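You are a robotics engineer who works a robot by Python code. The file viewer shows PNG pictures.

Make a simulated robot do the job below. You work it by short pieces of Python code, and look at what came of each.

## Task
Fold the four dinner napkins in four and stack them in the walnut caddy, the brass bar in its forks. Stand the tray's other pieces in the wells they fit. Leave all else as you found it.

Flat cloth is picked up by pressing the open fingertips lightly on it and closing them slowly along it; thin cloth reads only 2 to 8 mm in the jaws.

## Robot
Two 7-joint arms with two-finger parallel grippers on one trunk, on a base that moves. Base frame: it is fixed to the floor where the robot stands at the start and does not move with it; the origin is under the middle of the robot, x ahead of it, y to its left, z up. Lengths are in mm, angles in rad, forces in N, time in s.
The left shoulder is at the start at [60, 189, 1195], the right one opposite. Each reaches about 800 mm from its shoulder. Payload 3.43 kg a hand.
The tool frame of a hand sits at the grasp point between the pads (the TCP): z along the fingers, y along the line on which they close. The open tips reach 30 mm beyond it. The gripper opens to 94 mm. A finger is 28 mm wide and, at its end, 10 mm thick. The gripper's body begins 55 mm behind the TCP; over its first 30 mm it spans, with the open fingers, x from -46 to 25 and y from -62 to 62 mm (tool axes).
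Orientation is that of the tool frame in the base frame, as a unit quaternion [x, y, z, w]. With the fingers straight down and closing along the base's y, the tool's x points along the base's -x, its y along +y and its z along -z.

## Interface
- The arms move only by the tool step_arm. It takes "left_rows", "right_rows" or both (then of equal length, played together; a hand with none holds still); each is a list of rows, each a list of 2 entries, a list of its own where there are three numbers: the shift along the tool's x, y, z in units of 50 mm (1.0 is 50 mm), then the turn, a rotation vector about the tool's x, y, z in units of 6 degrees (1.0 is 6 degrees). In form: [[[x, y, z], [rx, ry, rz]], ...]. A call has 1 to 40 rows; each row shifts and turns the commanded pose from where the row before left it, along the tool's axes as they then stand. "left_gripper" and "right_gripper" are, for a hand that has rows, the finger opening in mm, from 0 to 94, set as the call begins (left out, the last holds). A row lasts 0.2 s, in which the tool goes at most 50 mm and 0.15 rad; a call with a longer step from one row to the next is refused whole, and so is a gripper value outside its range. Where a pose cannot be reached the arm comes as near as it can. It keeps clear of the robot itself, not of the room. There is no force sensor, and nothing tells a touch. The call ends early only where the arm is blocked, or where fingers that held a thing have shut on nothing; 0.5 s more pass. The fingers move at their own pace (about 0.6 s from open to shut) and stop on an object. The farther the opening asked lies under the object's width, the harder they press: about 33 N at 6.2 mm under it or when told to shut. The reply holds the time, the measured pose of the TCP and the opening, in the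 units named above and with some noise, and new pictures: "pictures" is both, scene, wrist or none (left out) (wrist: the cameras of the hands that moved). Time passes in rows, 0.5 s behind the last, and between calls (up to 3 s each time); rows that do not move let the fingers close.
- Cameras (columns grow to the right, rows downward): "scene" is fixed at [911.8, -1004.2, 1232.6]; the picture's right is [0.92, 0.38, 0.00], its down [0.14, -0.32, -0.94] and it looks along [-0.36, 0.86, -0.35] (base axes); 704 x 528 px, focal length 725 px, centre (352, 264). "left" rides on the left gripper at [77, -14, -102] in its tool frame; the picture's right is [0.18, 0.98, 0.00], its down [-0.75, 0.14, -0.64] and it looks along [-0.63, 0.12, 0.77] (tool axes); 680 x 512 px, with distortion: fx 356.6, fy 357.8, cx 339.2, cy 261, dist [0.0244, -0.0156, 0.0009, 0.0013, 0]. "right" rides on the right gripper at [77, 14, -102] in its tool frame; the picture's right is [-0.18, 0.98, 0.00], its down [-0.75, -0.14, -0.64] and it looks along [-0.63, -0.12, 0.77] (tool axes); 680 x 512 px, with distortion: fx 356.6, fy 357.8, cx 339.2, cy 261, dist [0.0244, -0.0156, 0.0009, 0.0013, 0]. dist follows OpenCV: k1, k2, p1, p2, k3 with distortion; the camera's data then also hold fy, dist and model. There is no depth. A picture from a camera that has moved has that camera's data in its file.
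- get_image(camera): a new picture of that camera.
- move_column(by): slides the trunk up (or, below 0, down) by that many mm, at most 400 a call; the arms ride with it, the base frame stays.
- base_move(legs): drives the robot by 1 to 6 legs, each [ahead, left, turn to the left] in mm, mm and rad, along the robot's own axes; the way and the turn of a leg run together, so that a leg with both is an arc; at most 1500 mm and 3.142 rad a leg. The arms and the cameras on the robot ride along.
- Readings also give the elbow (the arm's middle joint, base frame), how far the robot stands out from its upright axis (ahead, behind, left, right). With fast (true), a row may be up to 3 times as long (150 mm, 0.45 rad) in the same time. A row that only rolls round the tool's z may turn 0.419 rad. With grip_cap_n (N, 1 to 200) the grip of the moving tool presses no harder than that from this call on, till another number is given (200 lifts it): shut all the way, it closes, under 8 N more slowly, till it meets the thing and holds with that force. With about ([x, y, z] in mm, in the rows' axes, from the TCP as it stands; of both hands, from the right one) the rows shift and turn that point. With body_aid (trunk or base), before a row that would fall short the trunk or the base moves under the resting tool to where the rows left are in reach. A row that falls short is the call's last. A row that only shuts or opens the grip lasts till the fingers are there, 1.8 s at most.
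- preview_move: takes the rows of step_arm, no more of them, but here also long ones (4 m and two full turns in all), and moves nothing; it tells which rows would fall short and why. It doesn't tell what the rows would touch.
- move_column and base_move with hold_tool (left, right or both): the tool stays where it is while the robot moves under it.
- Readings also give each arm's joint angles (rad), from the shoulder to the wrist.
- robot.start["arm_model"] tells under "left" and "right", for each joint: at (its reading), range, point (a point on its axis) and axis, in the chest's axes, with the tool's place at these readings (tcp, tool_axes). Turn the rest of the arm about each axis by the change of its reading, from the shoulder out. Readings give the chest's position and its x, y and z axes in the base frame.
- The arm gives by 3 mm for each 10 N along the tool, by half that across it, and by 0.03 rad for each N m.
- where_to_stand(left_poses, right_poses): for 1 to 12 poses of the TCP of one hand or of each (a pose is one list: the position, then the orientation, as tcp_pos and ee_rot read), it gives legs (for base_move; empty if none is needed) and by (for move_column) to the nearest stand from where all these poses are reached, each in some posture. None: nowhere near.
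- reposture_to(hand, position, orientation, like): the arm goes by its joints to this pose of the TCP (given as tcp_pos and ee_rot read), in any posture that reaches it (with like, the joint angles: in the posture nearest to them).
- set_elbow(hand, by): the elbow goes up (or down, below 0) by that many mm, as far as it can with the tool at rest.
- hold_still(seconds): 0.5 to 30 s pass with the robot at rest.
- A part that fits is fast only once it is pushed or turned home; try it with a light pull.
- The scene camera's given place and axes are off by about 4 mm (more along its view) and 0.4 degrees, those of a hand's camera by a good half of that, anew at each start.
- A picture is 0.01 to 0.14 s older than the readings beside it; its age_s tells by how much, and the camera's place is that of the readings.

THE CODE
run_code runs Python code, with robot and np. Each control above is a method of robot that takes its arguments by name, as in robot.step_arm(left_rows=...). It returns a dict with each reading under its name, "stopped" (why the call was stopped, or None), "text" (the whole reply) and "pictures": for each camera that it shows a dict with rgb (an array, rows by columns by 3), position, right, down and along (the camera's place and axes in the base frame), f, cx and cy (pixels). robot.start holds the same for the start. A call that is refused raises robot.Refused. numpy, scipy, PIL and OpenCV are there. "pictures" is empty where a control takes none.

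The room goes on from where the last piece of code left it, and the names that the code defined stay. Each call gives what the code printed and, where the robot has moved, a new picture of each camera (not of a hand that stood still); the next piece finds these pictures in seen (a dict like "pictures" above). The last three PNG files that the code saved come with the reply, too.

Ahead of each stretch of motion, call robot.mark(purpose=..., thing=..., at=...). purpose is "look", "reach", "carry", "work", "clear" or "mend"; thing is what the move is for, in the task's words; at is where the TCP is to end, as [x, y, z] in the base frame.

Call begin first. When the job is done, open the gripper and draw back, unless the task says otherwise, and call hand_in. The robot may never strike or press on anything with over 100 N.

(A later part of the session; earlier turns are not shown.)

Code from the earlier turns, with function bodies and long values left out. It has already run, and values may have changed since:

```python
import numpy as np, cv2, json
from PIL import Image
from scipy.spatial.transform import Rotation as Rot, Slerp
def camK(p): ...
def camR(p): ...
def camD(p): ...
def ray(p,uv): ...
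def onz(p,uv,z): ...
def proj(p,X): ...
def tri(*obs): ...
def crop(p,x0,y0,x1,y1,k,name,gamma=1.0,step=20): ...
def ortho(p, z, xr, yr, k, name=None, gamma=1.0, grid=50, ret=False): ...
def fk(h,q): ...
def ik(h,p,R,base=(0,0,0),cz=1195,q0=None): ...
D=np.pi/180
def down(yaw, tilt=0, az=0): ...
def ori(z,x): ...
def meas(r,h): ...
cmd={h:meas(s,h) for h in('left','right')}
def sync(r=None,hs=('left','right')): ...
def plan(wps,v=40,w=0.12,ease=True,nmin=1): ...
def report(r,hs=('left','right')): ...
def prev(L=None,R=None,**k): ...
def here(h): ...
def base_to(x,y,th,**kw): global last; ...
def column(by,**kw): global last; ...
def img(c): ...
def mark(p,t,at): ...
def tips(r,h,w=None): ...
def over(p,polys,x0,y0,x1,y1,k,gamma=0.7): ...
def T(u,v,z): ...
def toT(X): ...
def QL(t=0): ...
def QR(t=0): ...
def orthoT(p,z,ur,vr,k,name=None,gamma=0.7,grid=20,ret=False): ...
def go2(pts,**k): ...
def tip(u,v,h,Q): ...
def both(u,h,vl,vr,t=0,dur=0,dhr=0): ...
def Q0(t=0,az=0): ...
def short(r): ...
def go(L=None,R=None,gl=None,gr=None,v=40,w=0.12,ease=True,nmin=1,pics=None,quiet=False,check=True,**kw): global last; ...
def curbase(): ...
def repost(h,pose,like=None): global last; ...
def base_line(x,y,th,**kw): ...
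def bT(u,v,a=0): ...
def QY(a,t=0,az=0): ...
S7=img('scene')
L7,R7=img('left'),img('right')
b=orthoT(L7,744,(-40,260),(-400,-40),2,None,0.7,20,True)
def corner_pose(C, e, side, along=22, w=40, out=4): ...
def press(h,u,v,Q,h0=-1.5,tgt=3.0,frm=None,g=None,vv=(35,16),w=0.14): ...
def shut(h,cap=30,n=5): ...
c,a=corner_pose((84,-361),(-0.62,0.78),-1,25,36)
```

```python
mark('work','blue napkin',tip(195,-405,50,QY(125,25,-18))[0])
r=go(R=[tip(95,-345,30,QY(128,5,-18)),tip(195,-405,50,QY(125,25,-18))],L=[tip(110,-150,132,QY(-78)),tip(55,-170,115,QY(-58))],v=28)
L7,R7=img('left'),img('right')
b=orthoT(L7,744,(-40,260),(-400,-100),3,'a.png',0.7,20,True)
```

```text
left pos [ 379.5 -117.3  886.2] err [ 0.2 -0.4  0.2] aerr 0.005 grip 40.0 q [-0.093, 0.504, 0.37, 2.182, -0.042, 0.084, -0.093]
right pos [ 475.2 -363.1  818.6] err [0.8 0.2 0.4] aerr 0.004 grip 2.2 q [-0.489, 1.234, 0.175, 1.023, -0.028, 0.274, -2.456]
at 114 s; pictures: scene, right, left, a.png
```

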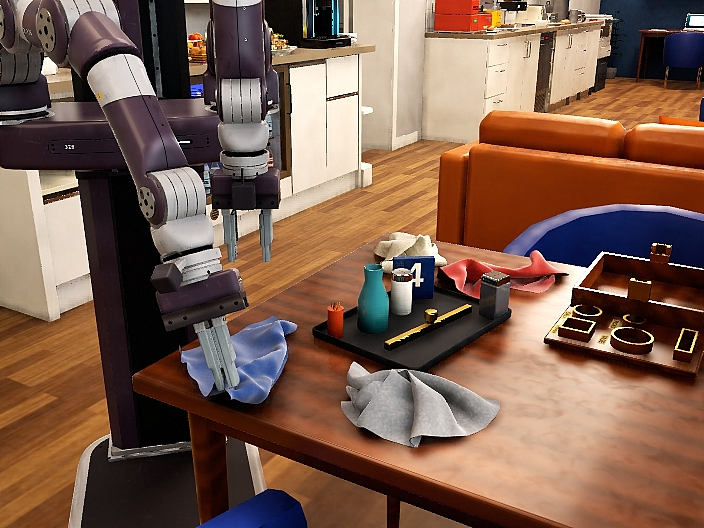

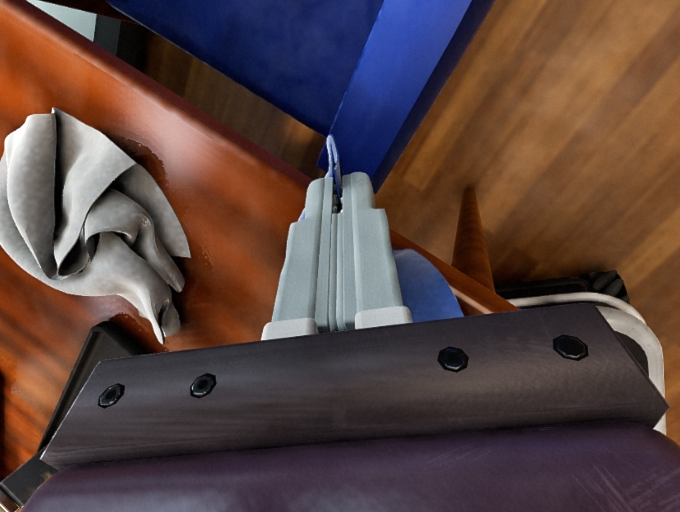

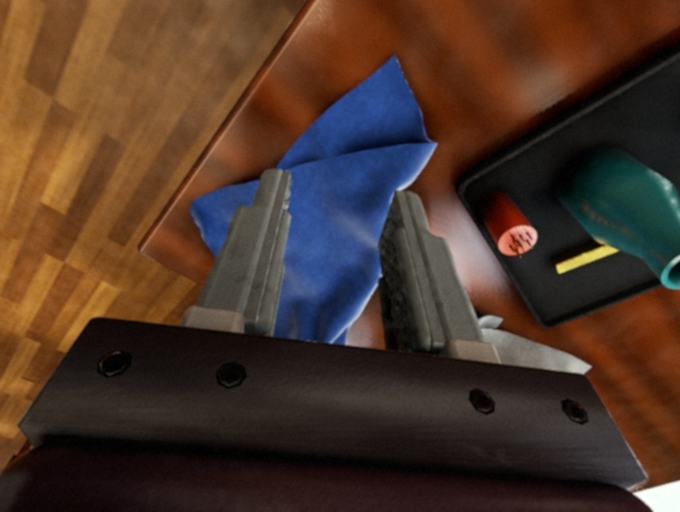

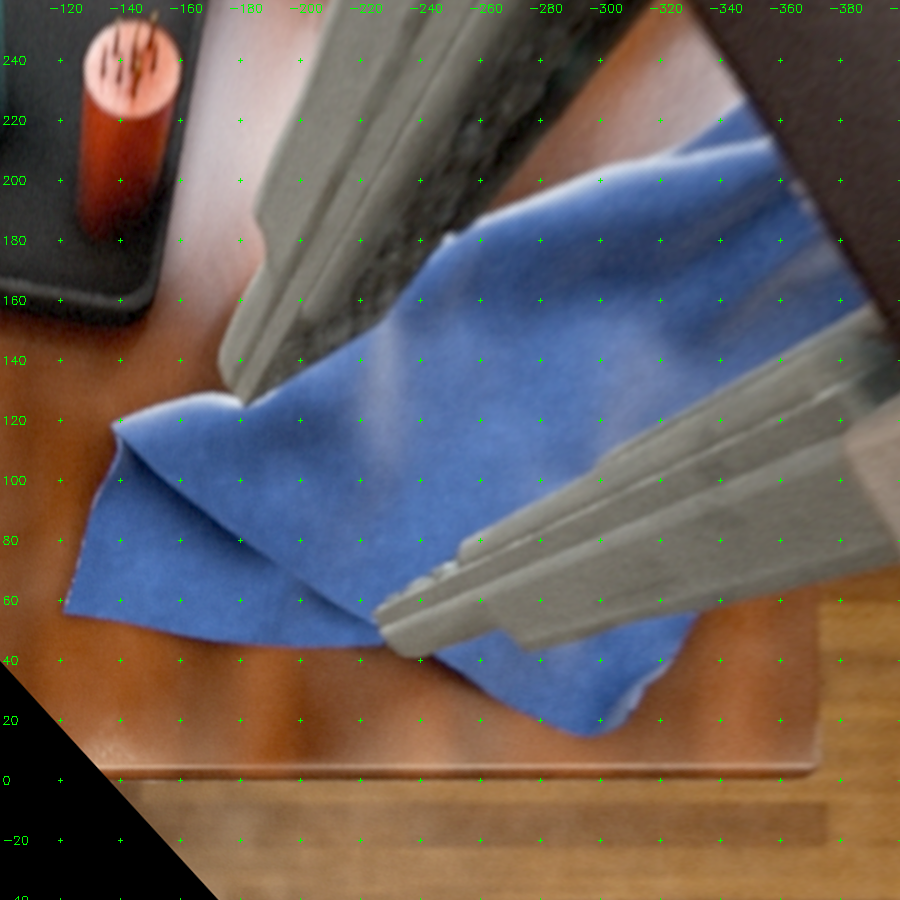

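```python
mark('reach','blue napkin',tip(35,-280,95,QY(-55))[0])
r=go(R=[tip(155,-445,60,QY(118,12,-22)),tip(100,-478,65,QY(110))],L=[tip(48,-220,108,QY(-57)),tip(35,-278,95,QY(-55))],v=28,gl=36)
L7=img('left')
b=orthoT(L7,744,(-40,160),(-420,-180),4,'a.png',0.7,20,True)
crop(img('scene'),130,290,310,420,6,'b.png',0.6)
```

```text
left pos [ 344.8 -221.9  865.9] err [ 0.1 -0.7 -0.1] aerr 0.004 grip 35.9 q [-0.33, 0.702, 0.29, 1.885, -0.014, 0.265, 0.171]
right pos [ 381.8 -428.3  835.9] err [ 0.  -0.1 -0.1] aerr 0.002 grip 1.9 q [-0.309, 1.335, 0.031, 0.862, -0.003, 0.911, -2.398]
at 116 s; pictures: scene, right, left, a.png, b.png
```

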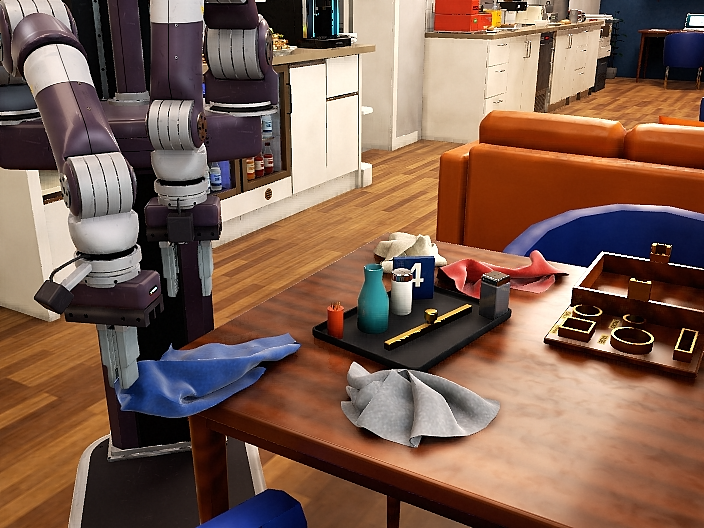

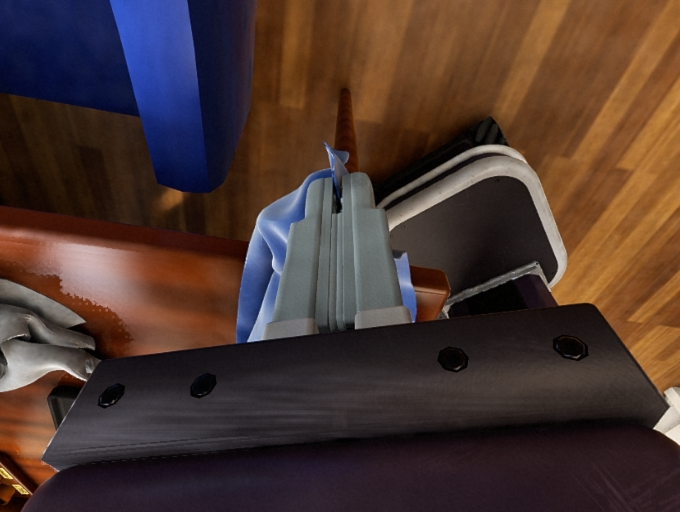

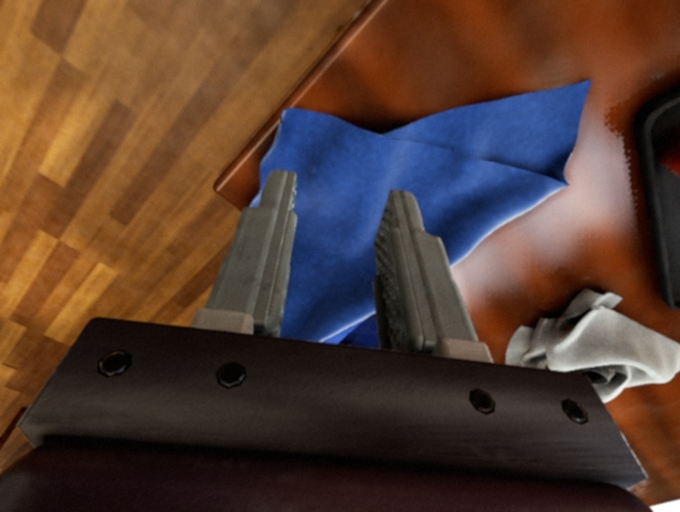

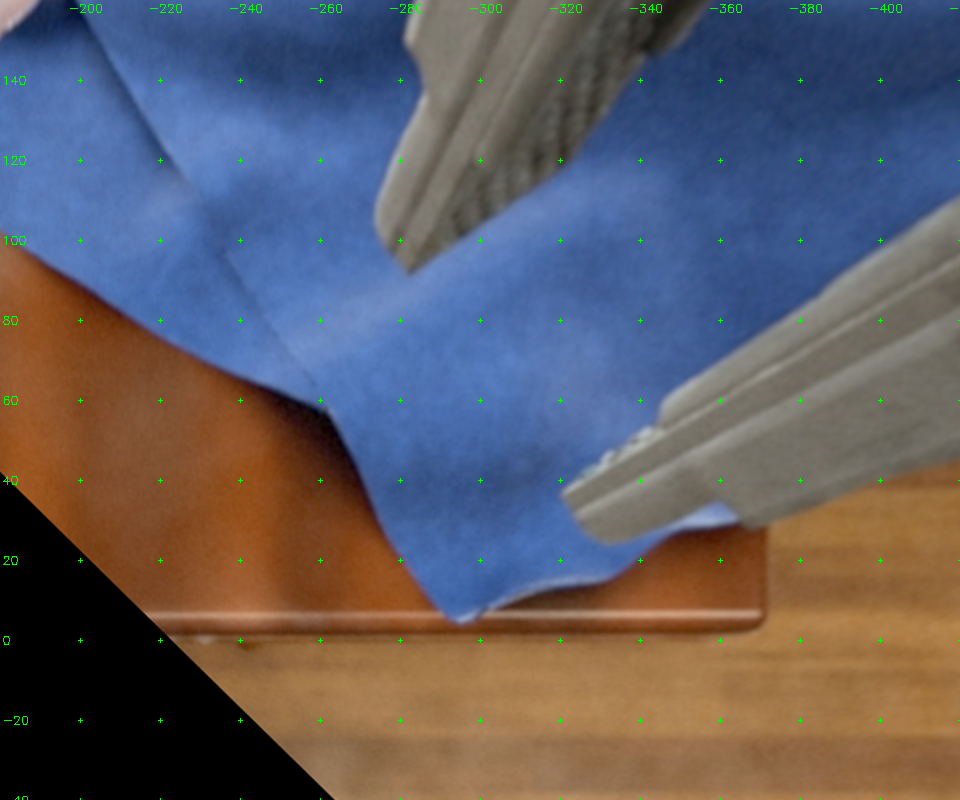

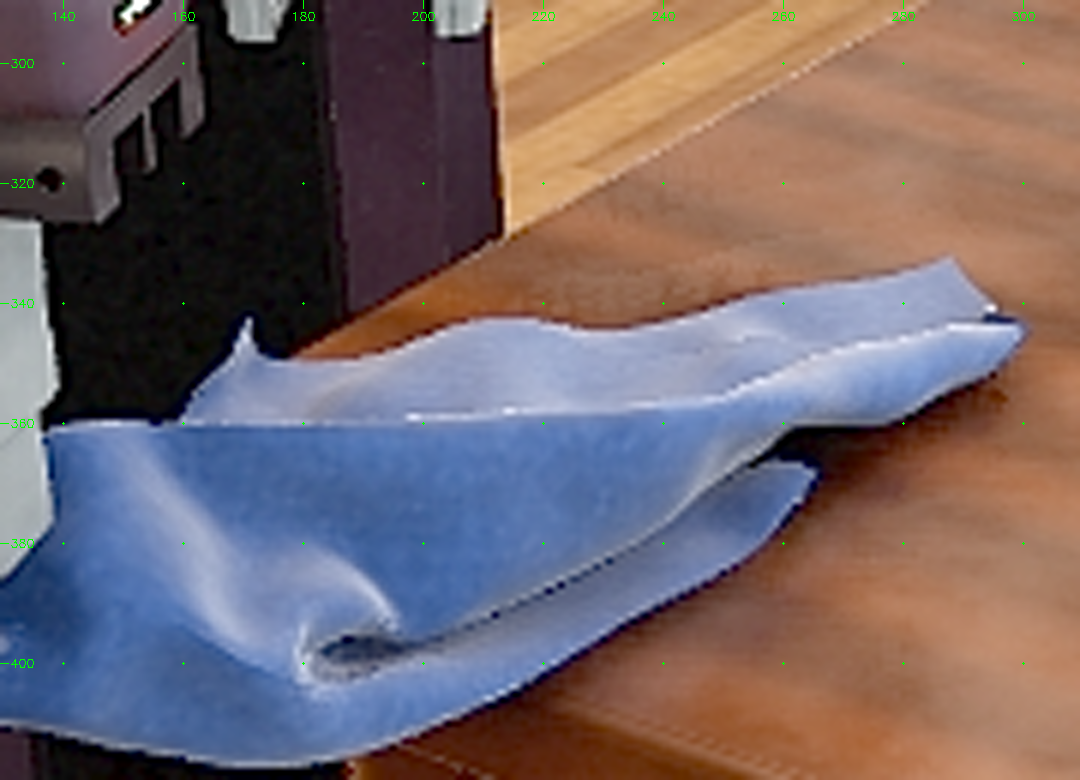

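```python
c,a=corner_pose((5,-294),(0.33,-0.94),1,24,28);print(c,a)
mark('reach','blue napkin',tip(*c,0,QY(a))[0])
press('left',*c,QY(a),g=28,h0=-1); shut('left',20)
```

```text
[  23.8 -312.8] -70.65567072787886
left pos [ 329.1 -255.4  772.9] err [ 0.2 -1.2  2.9] aerr 0.006 grip 27.8 q [-0.393, 1.005, 0.309, 1.621, -0.003, 0.197, -0.049]
left pos [ 329.1 -256.2  772.9] err [ 0.2 -2.   2.9] aerr 0.007 grip 2.2 q [-0.396, 1.007, 0.307, 1.618, -0.028, 0.204, -0.024]
at 120 s; pictures: scene, left
```

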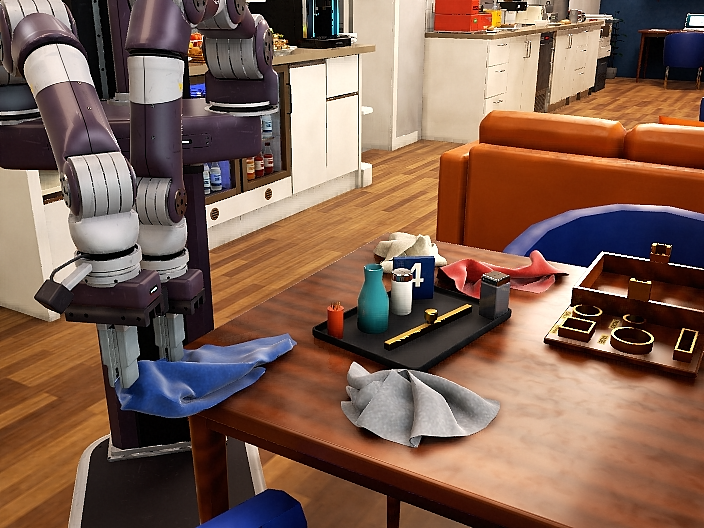

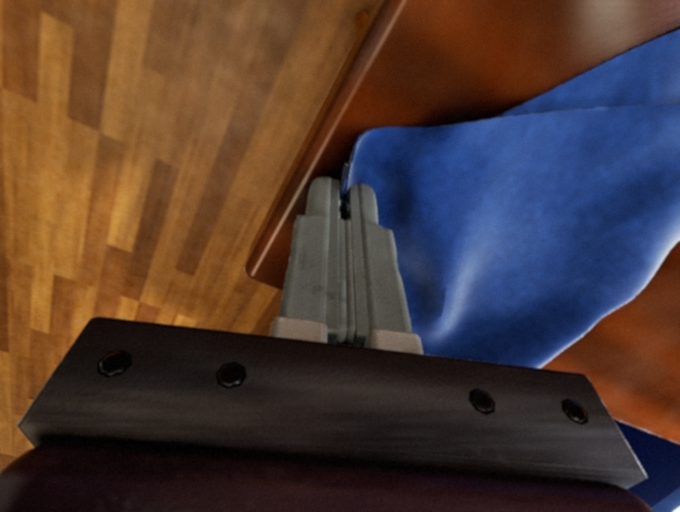

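```python
def pair(u,v,az,span,h,t=0,taz=0,dhr=0,splay=0):
    d=np.array([np.cos(az*D),np.sin(az*D)])
    def Q(yaw,sg):
        q=QY(yaw,t,taz)
        return q*Rot.from_euler('y',-splay*D) if splay else q
    return tip(*(np.array([u,v])+d*span/2),h,Q(az-180,1)),tip(*(np.array([u,v])-d*span/2),h+dhr,Q(az,-1))
pts=[pair(55,-390,108,195,70,dhr=20),pair(45,-360,80,210,170),pair(70,-290,35,218,262),pair(112,-215,0,220,280)]
b,cz=curbase()
for p in pts: print(ik('left',*p[0],b,cz),ik('right',*p[1],b,cz))
for p in [pair(112,-345,0,220,110),pair(112,-215,0,220,10)]: print(ik('left',*p[0],b,cz),ik('right',*p[1],b,cz))
mark('work','blue napkin',T(112,-215,1050))
r=go2(pts,v=32,w=0.13)
crop(img('scene'),100,80,400,380,4,'a.png',0.7)
```

```text
(0.0, [-0.37, 0.68, 0.51, 1.66, 0.0, 0.29, -0.1]) (0.0, [-0.29, 1.26, -0.01, 1.01, 0.0, 0.89, -2.39])
(0.0, [-0.22, 0.4, 0.44, 1.85, 0.0, 0.46, -0.73]) (0.0, [-0.27, 0.86, 0.09, 1.41, 0.0, 0.78, -1.92])
(0.0, [0.03, 0.34, 0.29, 1.72, -0.0, 0.8, -1.77]) (0.0, [-0.45, 0.43, 0.13, 1.8, 0.0, 0.78, -0.95])
(0.0, [0.15, 0.45, 0.22, 1.54, -0.0, 0.93, -2.5]) (0.0, [-0.81, 0.4, 0.11, 1.79, 0.0, 0.83, 0.01])
(0.0, [-0.05, 1.05, 0.18, 1.09, -0.0, 0.82, -2.3]) (0.0, [-0.49, 0.77, 0.24, 1.68, 0.0, 0.45, -0.31])
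(0.0, [0.15, 1.0, 0.4, 1.34, -0.0, 0.39, -2.5]) (0.0, [-0.81, 0.99, 0.31, 1.59, 0.01, 0.25, 0.01])
left pos [ 537.  -182.7 1050.2] err [-1.6  1.6 -0.8] aerr 0.019 grip 2.2 q [0.147, 0.525, 0.065, 1.639, 0.01, 0.927, -2.51]
right pos [ 323.  -154.1 1051. ] err [2.4 0.2 0. ] aerr 0.012 grip 2.2 q [-0.806, 0.347, 0.204, 1.747, 0.002, 0.829, 0.016]
at 124 s; pictures: scene, right, left, a.png
```

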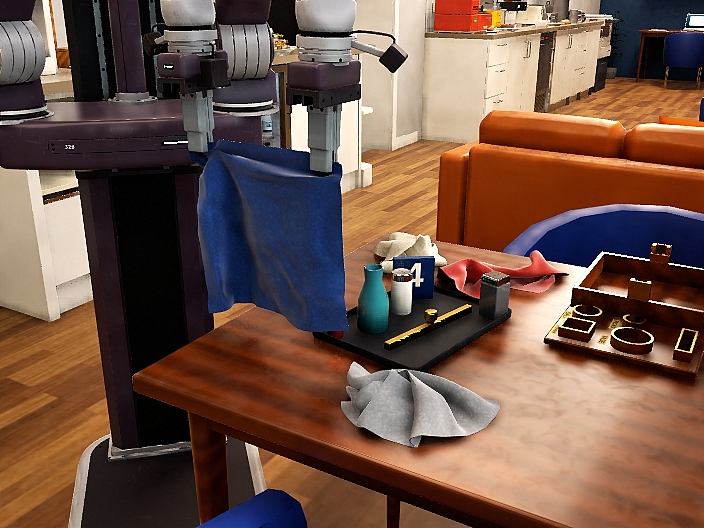

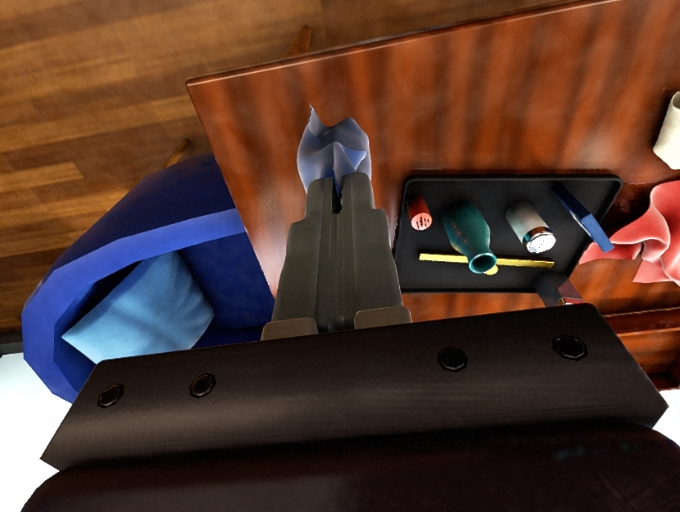

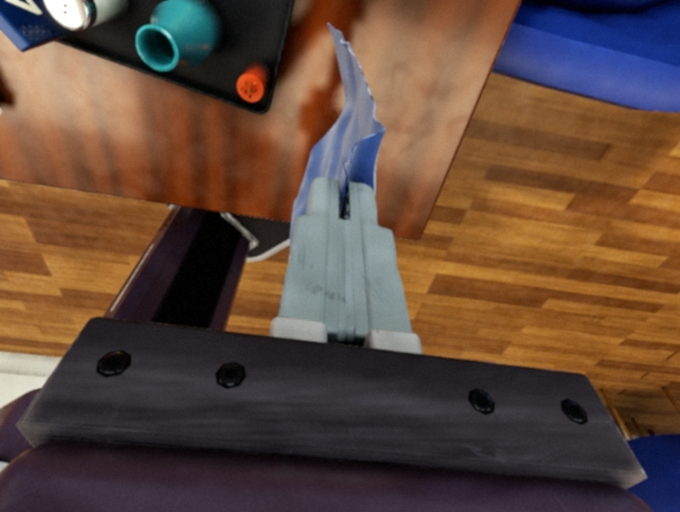

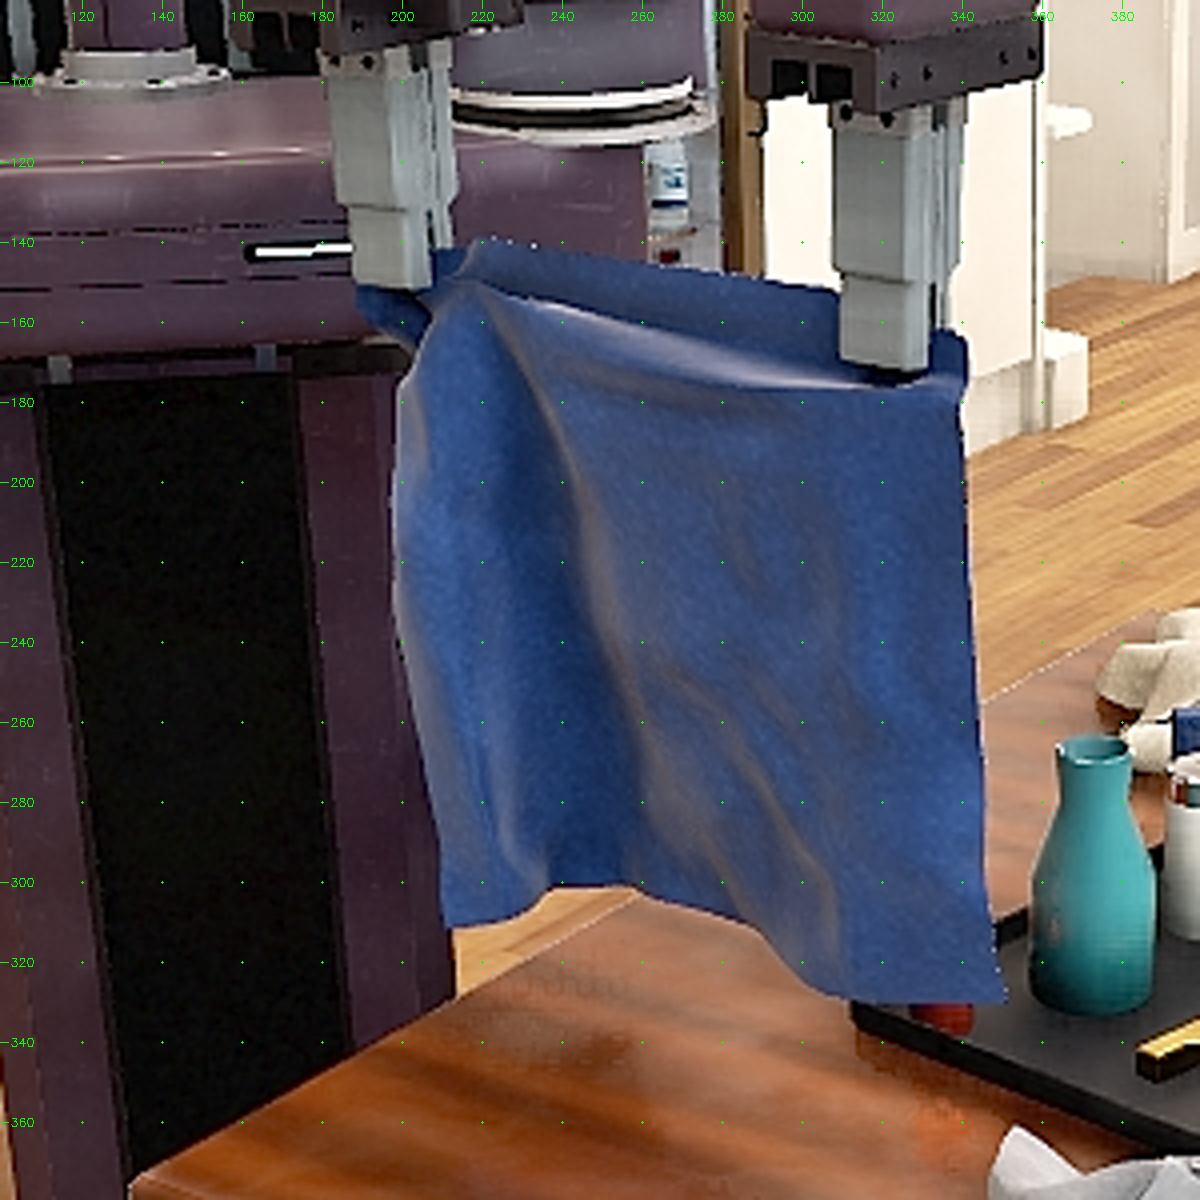

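```python
S8,R8,L8=img('scene'),img('right'),img('left')
for a in (tri((S8,(211,311)),(R8,(310,104))),tri((S8,(351,330)),(L8,(329,23)))): print(toT(a[0])-[0,0,741],a[1])
crop(R8,270,80,410,230,7,'a.png',0.7)
```

```text
[  31.3 -246.2   52.6] [2.8, 2.8]
[ 247.4 -197.9   54.9] [2.8, 2.8]
at 125 s; pictures: a.png
```

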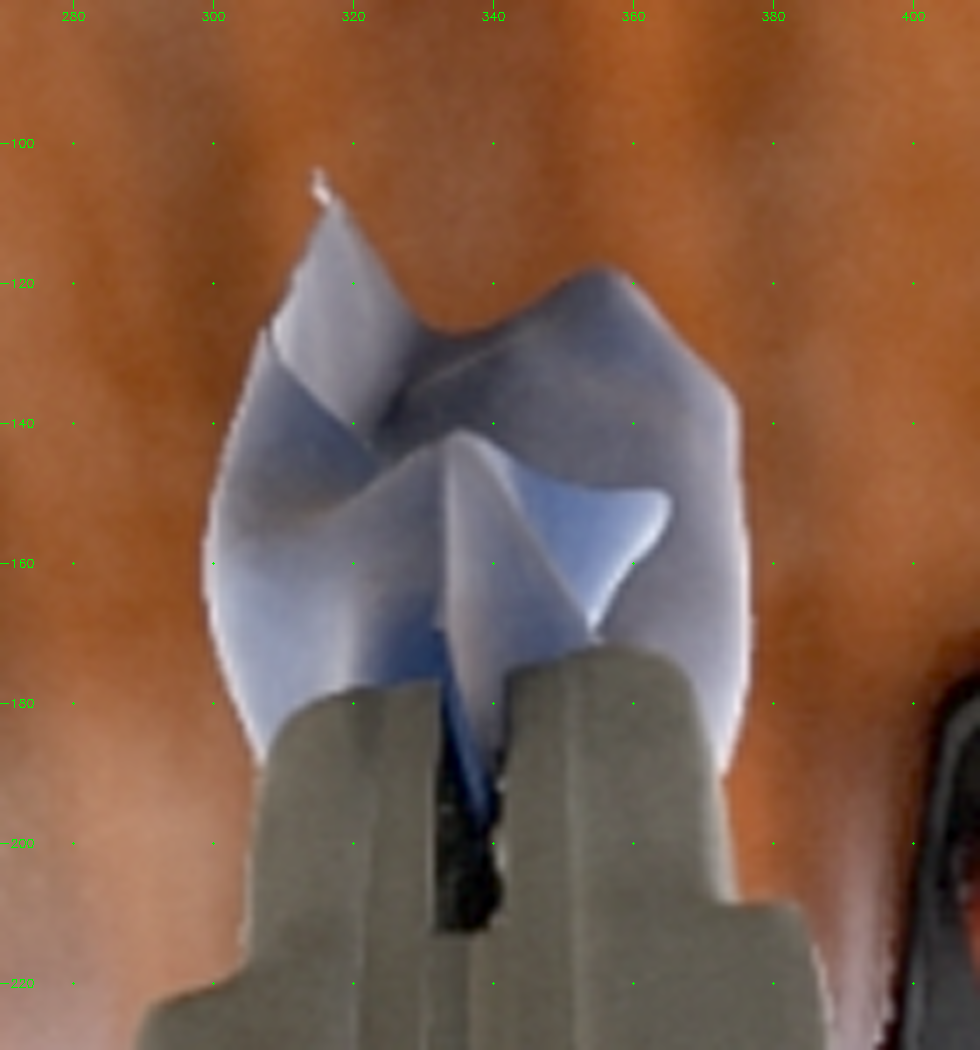

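```python
def pr(s,h,uf=222,un=6,t=0,sr=0,dsr=0,dhr=0):
    # s = -v ; left far, right near; t tilts the tips toward -v; sr swings the right tips outward
    return tip(uf,-s,h,QY(-180,t,-90)),tip(un,-(s+dsr),h+dhr,QY(0,t,-90)*Rot.from_euler('y',sr*D))
mark('work','blue napkin',T(114,-320,920))
r=go2([pr(205,245,sr=6),pr(218,222,sr=10),pr(264,208,sr=12),pr(320,150,sr=12)],v=18)
S8,R8,L8=img('scene'),img('right'),img('left')
a=orthoT(R8,742,(-60,300),(-400,-140),2.5,None,0.6,20,True);b=orthoT(L8,742,(-60,300),(-400,-140),2.5,None,0.7,20,True)
Image.fromarray(np.hstack([b,a])).save('a.png')
```

```text
left pos [ 524.  -287.1  921.3] err [-0.2  1.2  0.3] aerr 0.013 grip 2.2 q [-0.021, 0.937, 0.096, 1.304, 0.012, 0.81, -2.344]
right pos [ 317.3 -258.9  920.7] err [0.9 0.8 0.4] aerr 0.010 grip 2.2 q [-0.576, 0.754, 0.253, 1.48, -0.063, 0.85, -0.168]
at 128 s; pictures: scene, right, left, a.png
```

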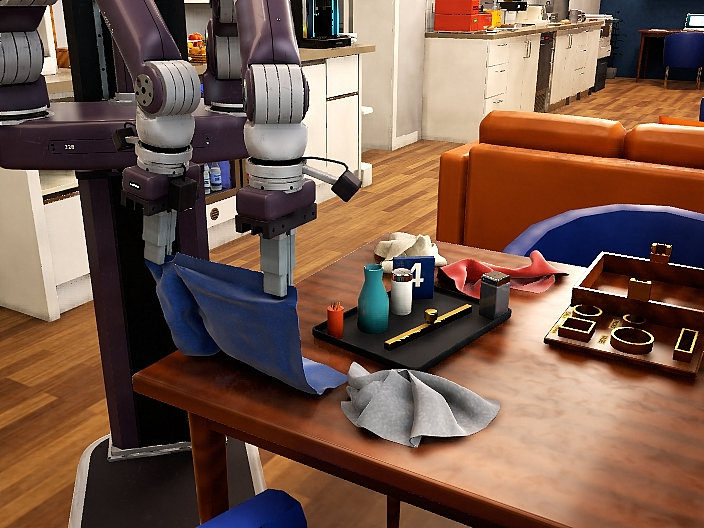

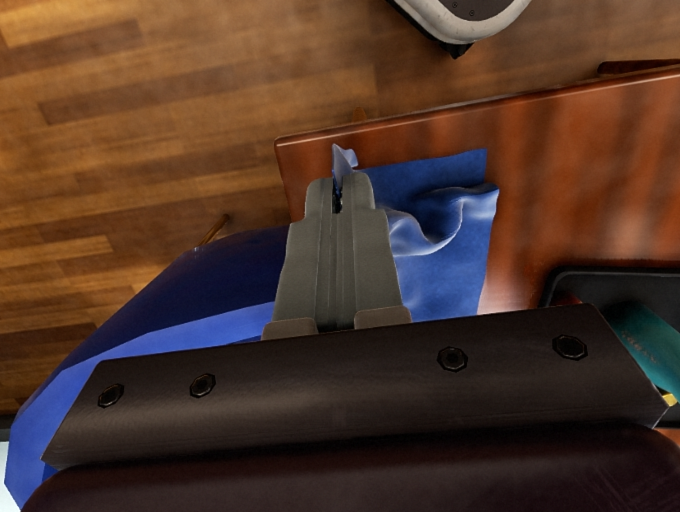

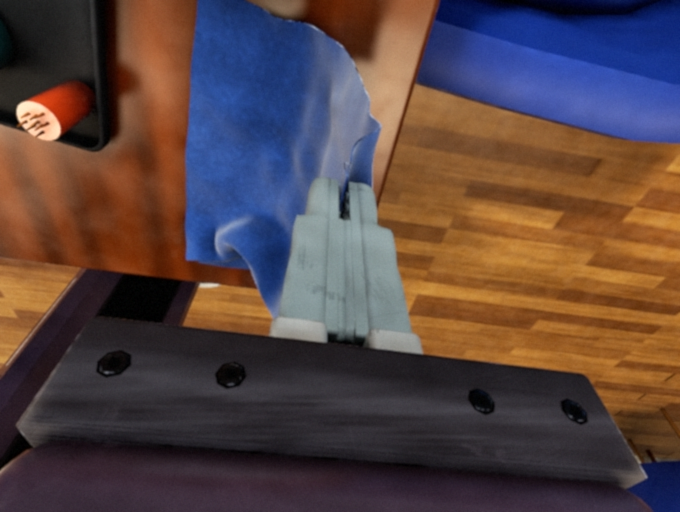

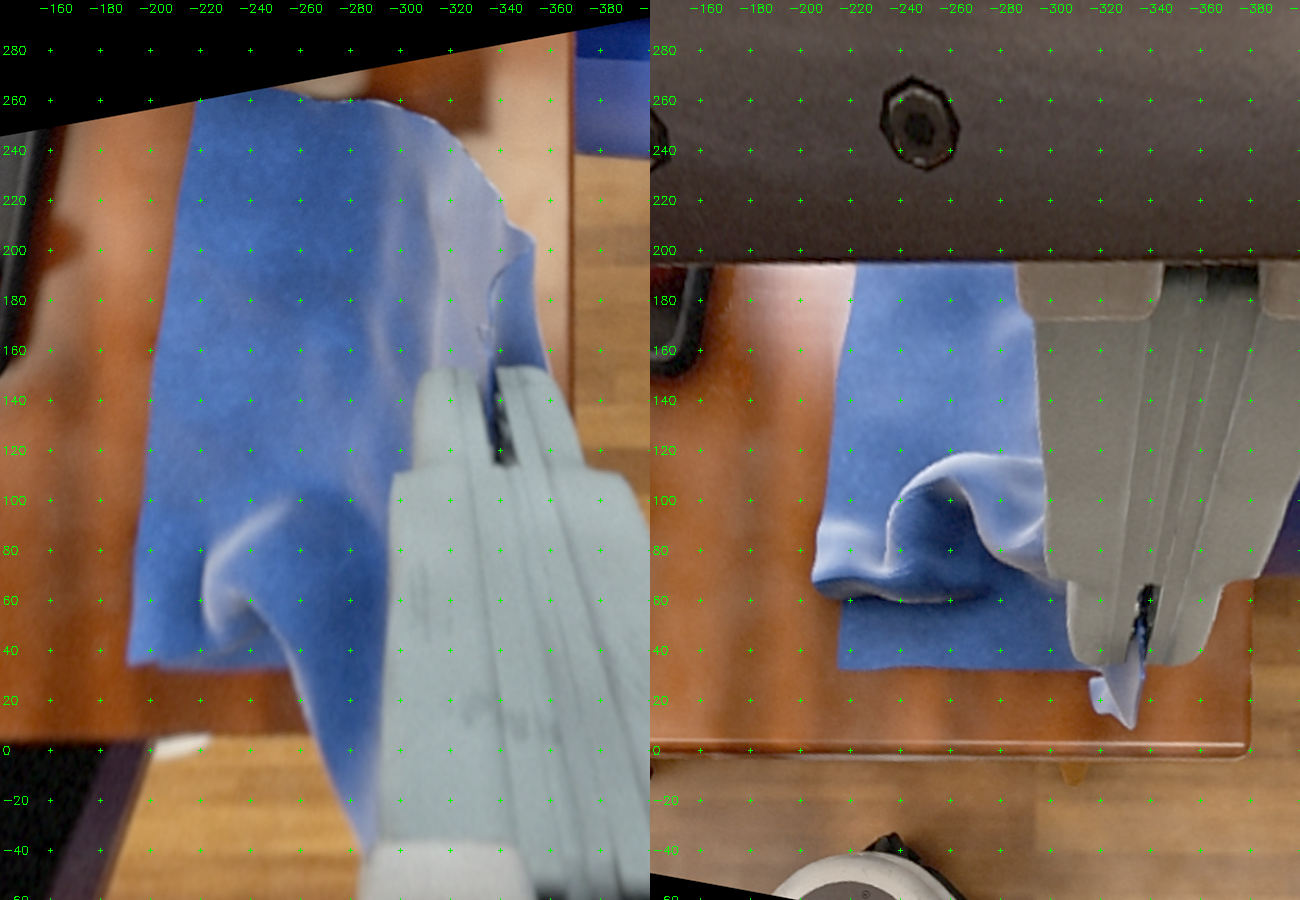

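```python
mark('mend','blue napkin',T(114,-225,900))
r=go2([pr(355,238,t=8,sr=8,uf=226,un=10),pr(402,243,t=16,sr=4,uf=226,un=10),pr(400,135,t=14,sr=2,uf=226,un=10),pr(320,115,t=4,sr=4,uf=226,un=10),pr(225,122,sr=6,uf=226,un=10)],v=[30,28,30,22,20])
S8,R8,L8=img('scene'),img('right'),img('left')
a=orthoT(R8,742,(-60,300),(-420,-160),2.5,None,0.6,20,True);b=orthoT(L8,742,(-60,300),(-420,-160),2.5,None,0.7,20,True)
Image.fromarray(np.hstack([b,a])).save('a.png')
```

```text
left pos [ 540.2 -193.4  892.6] err [-1.   1.4 -0.4] aerr 0.013 grip 2.2 q [0.133, 0.763, 0.307, 1.501, 0.009, 0.578, -2.498]
right pos [ 331.4 -165.9  893.5] err [ 1.1 -0.2  0.7] aerr 0.012 grip 2.2 q [-0.784, 0.744, 0.279, 1.609, -0.009, 0.604, 0.003]
at 132 s; pictures: scene, right, left, a.png
```

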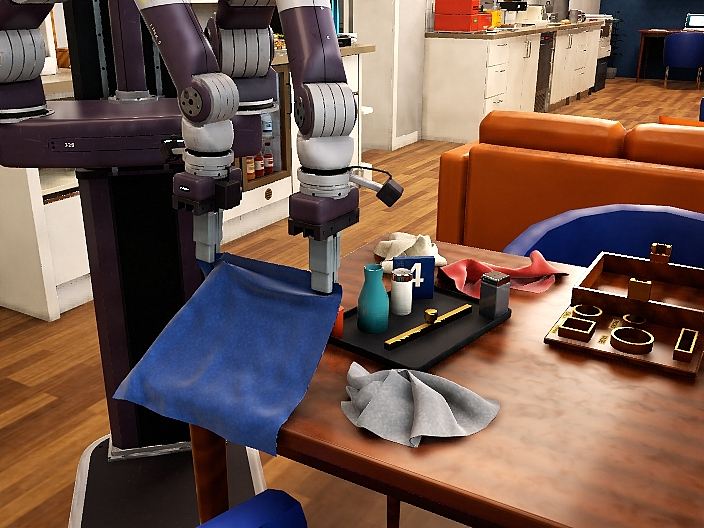

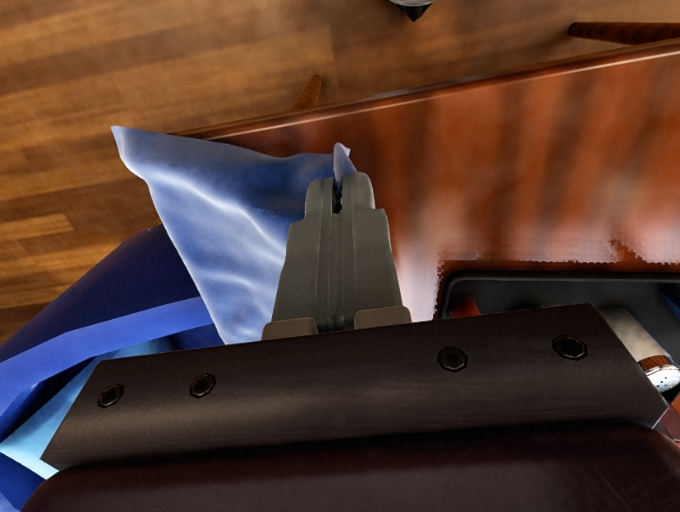

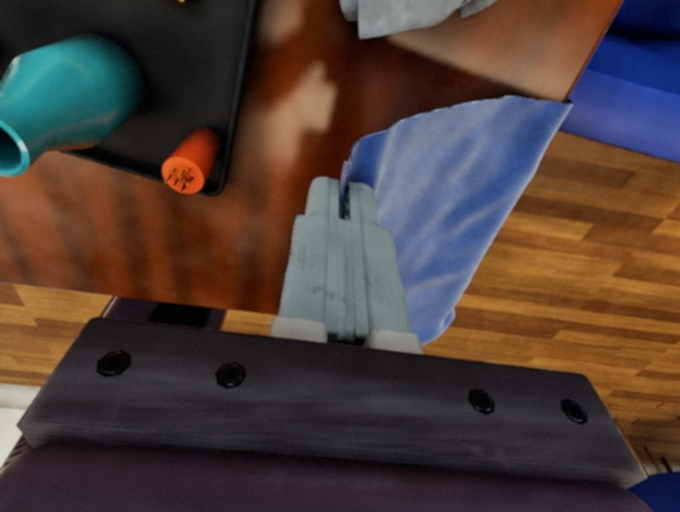

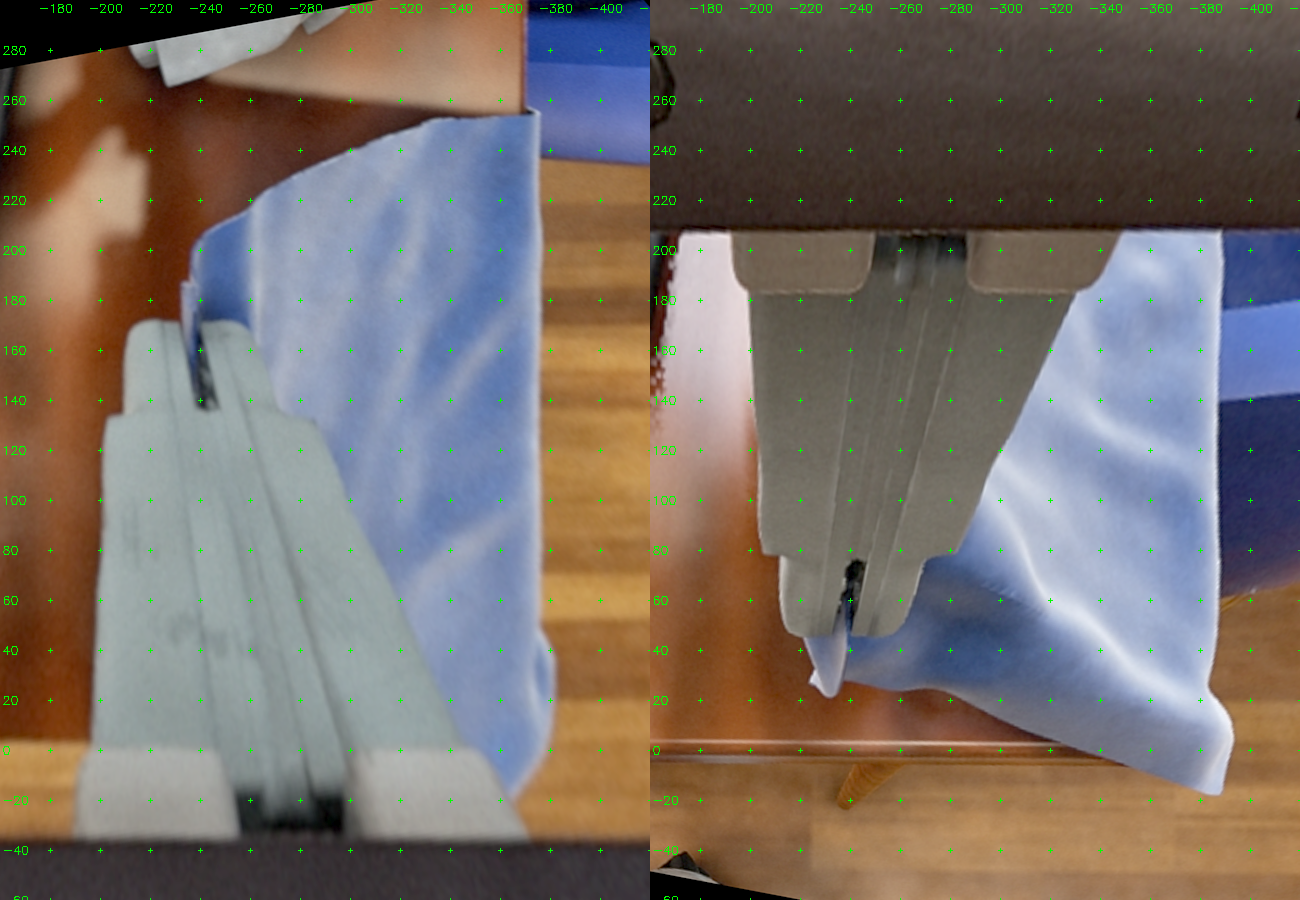

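```python
mark('work','blue napkin',T(108,-202,893))
r=go2([pr(201,122,sr=6,uf=216,un=0)],v=12)
def two(ur,vr,k=2.5,z=742,name='a.png'):
    global Sx,Rx,Lx
    Sx,Rx,Lx=img('scene'),img('right'),img('left')
    a=orthoT(Rx,z,ur,vr,k,None,0.6,20,True);b=orthoT(Lx,z,ur,vr,k,None,0.7,20,True)
    Image.fromarray(np.hstack([b,a])).save(name)
two((-60,300),(-400,-140))
```

```text
left pos [ 533.6 -168.3  892.5] err [-0.9  1.3 -0.5] aerr 0.013 grip 2.2 q [0.164, 0.7, 0.347, 1.588, 0.01, 0.517, -2.531]
right pos [ 325.1 -140.5  893.6] err [1.4 0.  0.8] aerr 0.013 grip 2.2 q [-0.84, 0.717, 0.295, 1.644, 0.003, 0.576, 0.054]
at 134 s; pictures: scene, right, left, a.png
```

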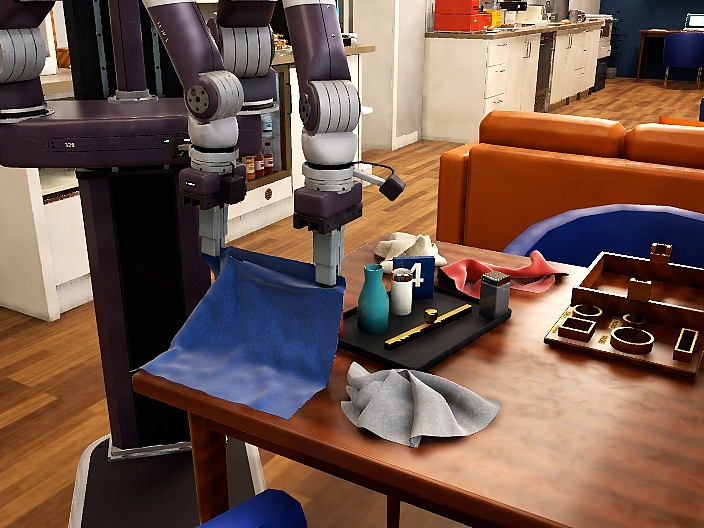

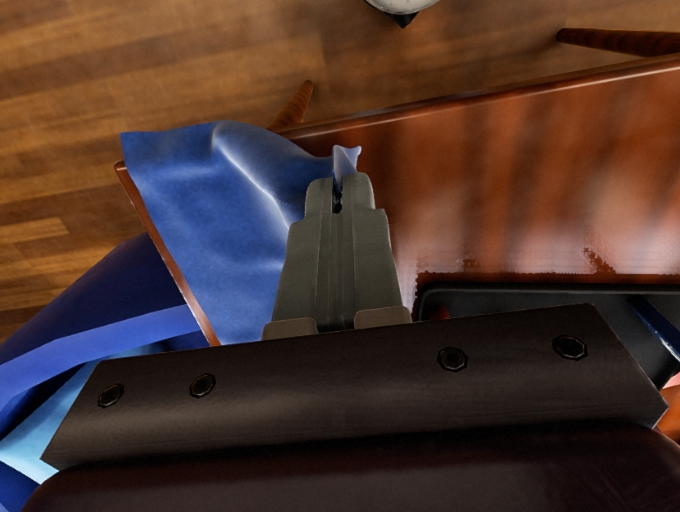

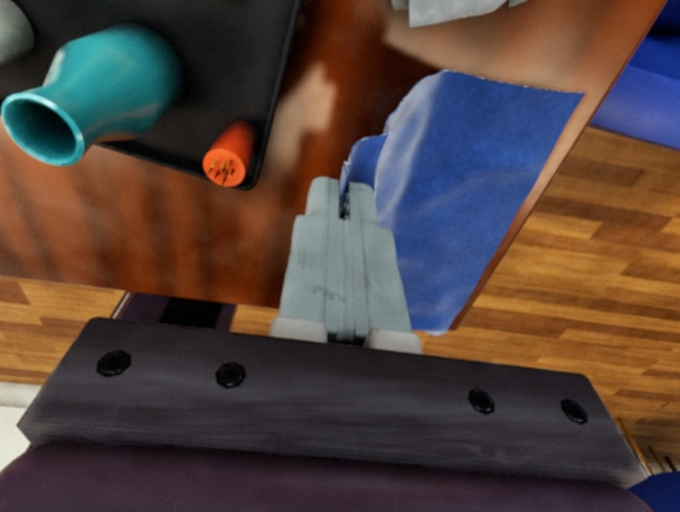

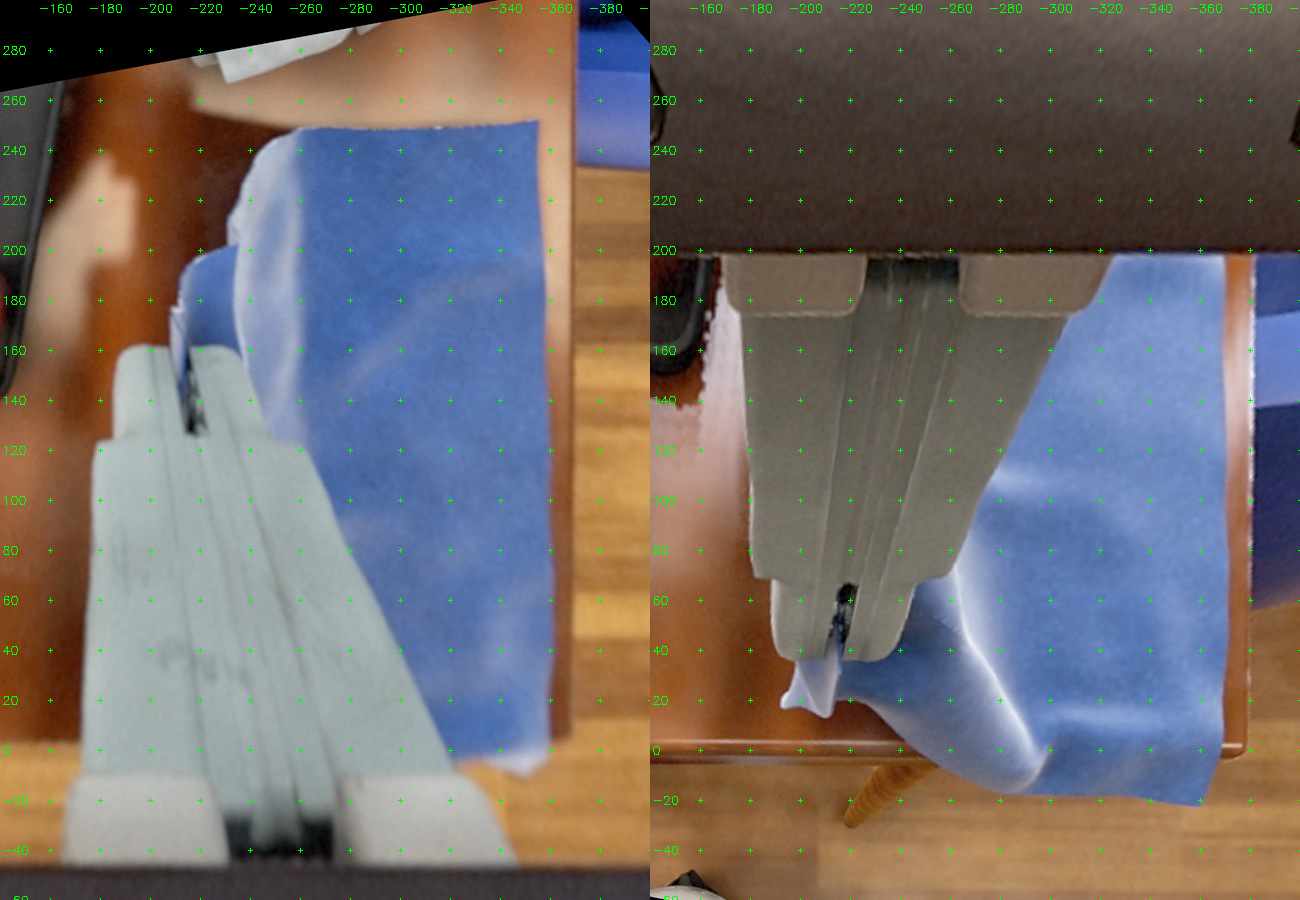

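```python
K=dict(uf=220,un=0,dsr=10)
mark('work','blue napkin',T(110,-322,785))
r=go2([pr(204,92,sr=6,**K),pr(243,72,t=-4,sr=4,**K),pr(285,42,t=-8,sr=2,**K),pr(318,13,t=-10,**K)],v=16)
two((-60,300),(-400,-180),z=745)
crop(Sx,110,290,350,440,5,'b.png',0.6)
```

```text
left pos [ 521.4 -290.1  783.6] err [-0.4  1.1  0.1] aerr 0.012 grip 2.2 q [-0.075, 1.365, 0.122, 0.89, -0.136, 0.908, -2.19]
right pos [ 304.5 -271.3  783.6] err [ 2.  -0.2  0.1] aerr 0.010 grip 2.2 q [-0.433, 0.979, 0.405, 1.421, 0.405, 0.414, -0.73]
at 138 s; pictures: scene, right, left, a.png, b.png
```

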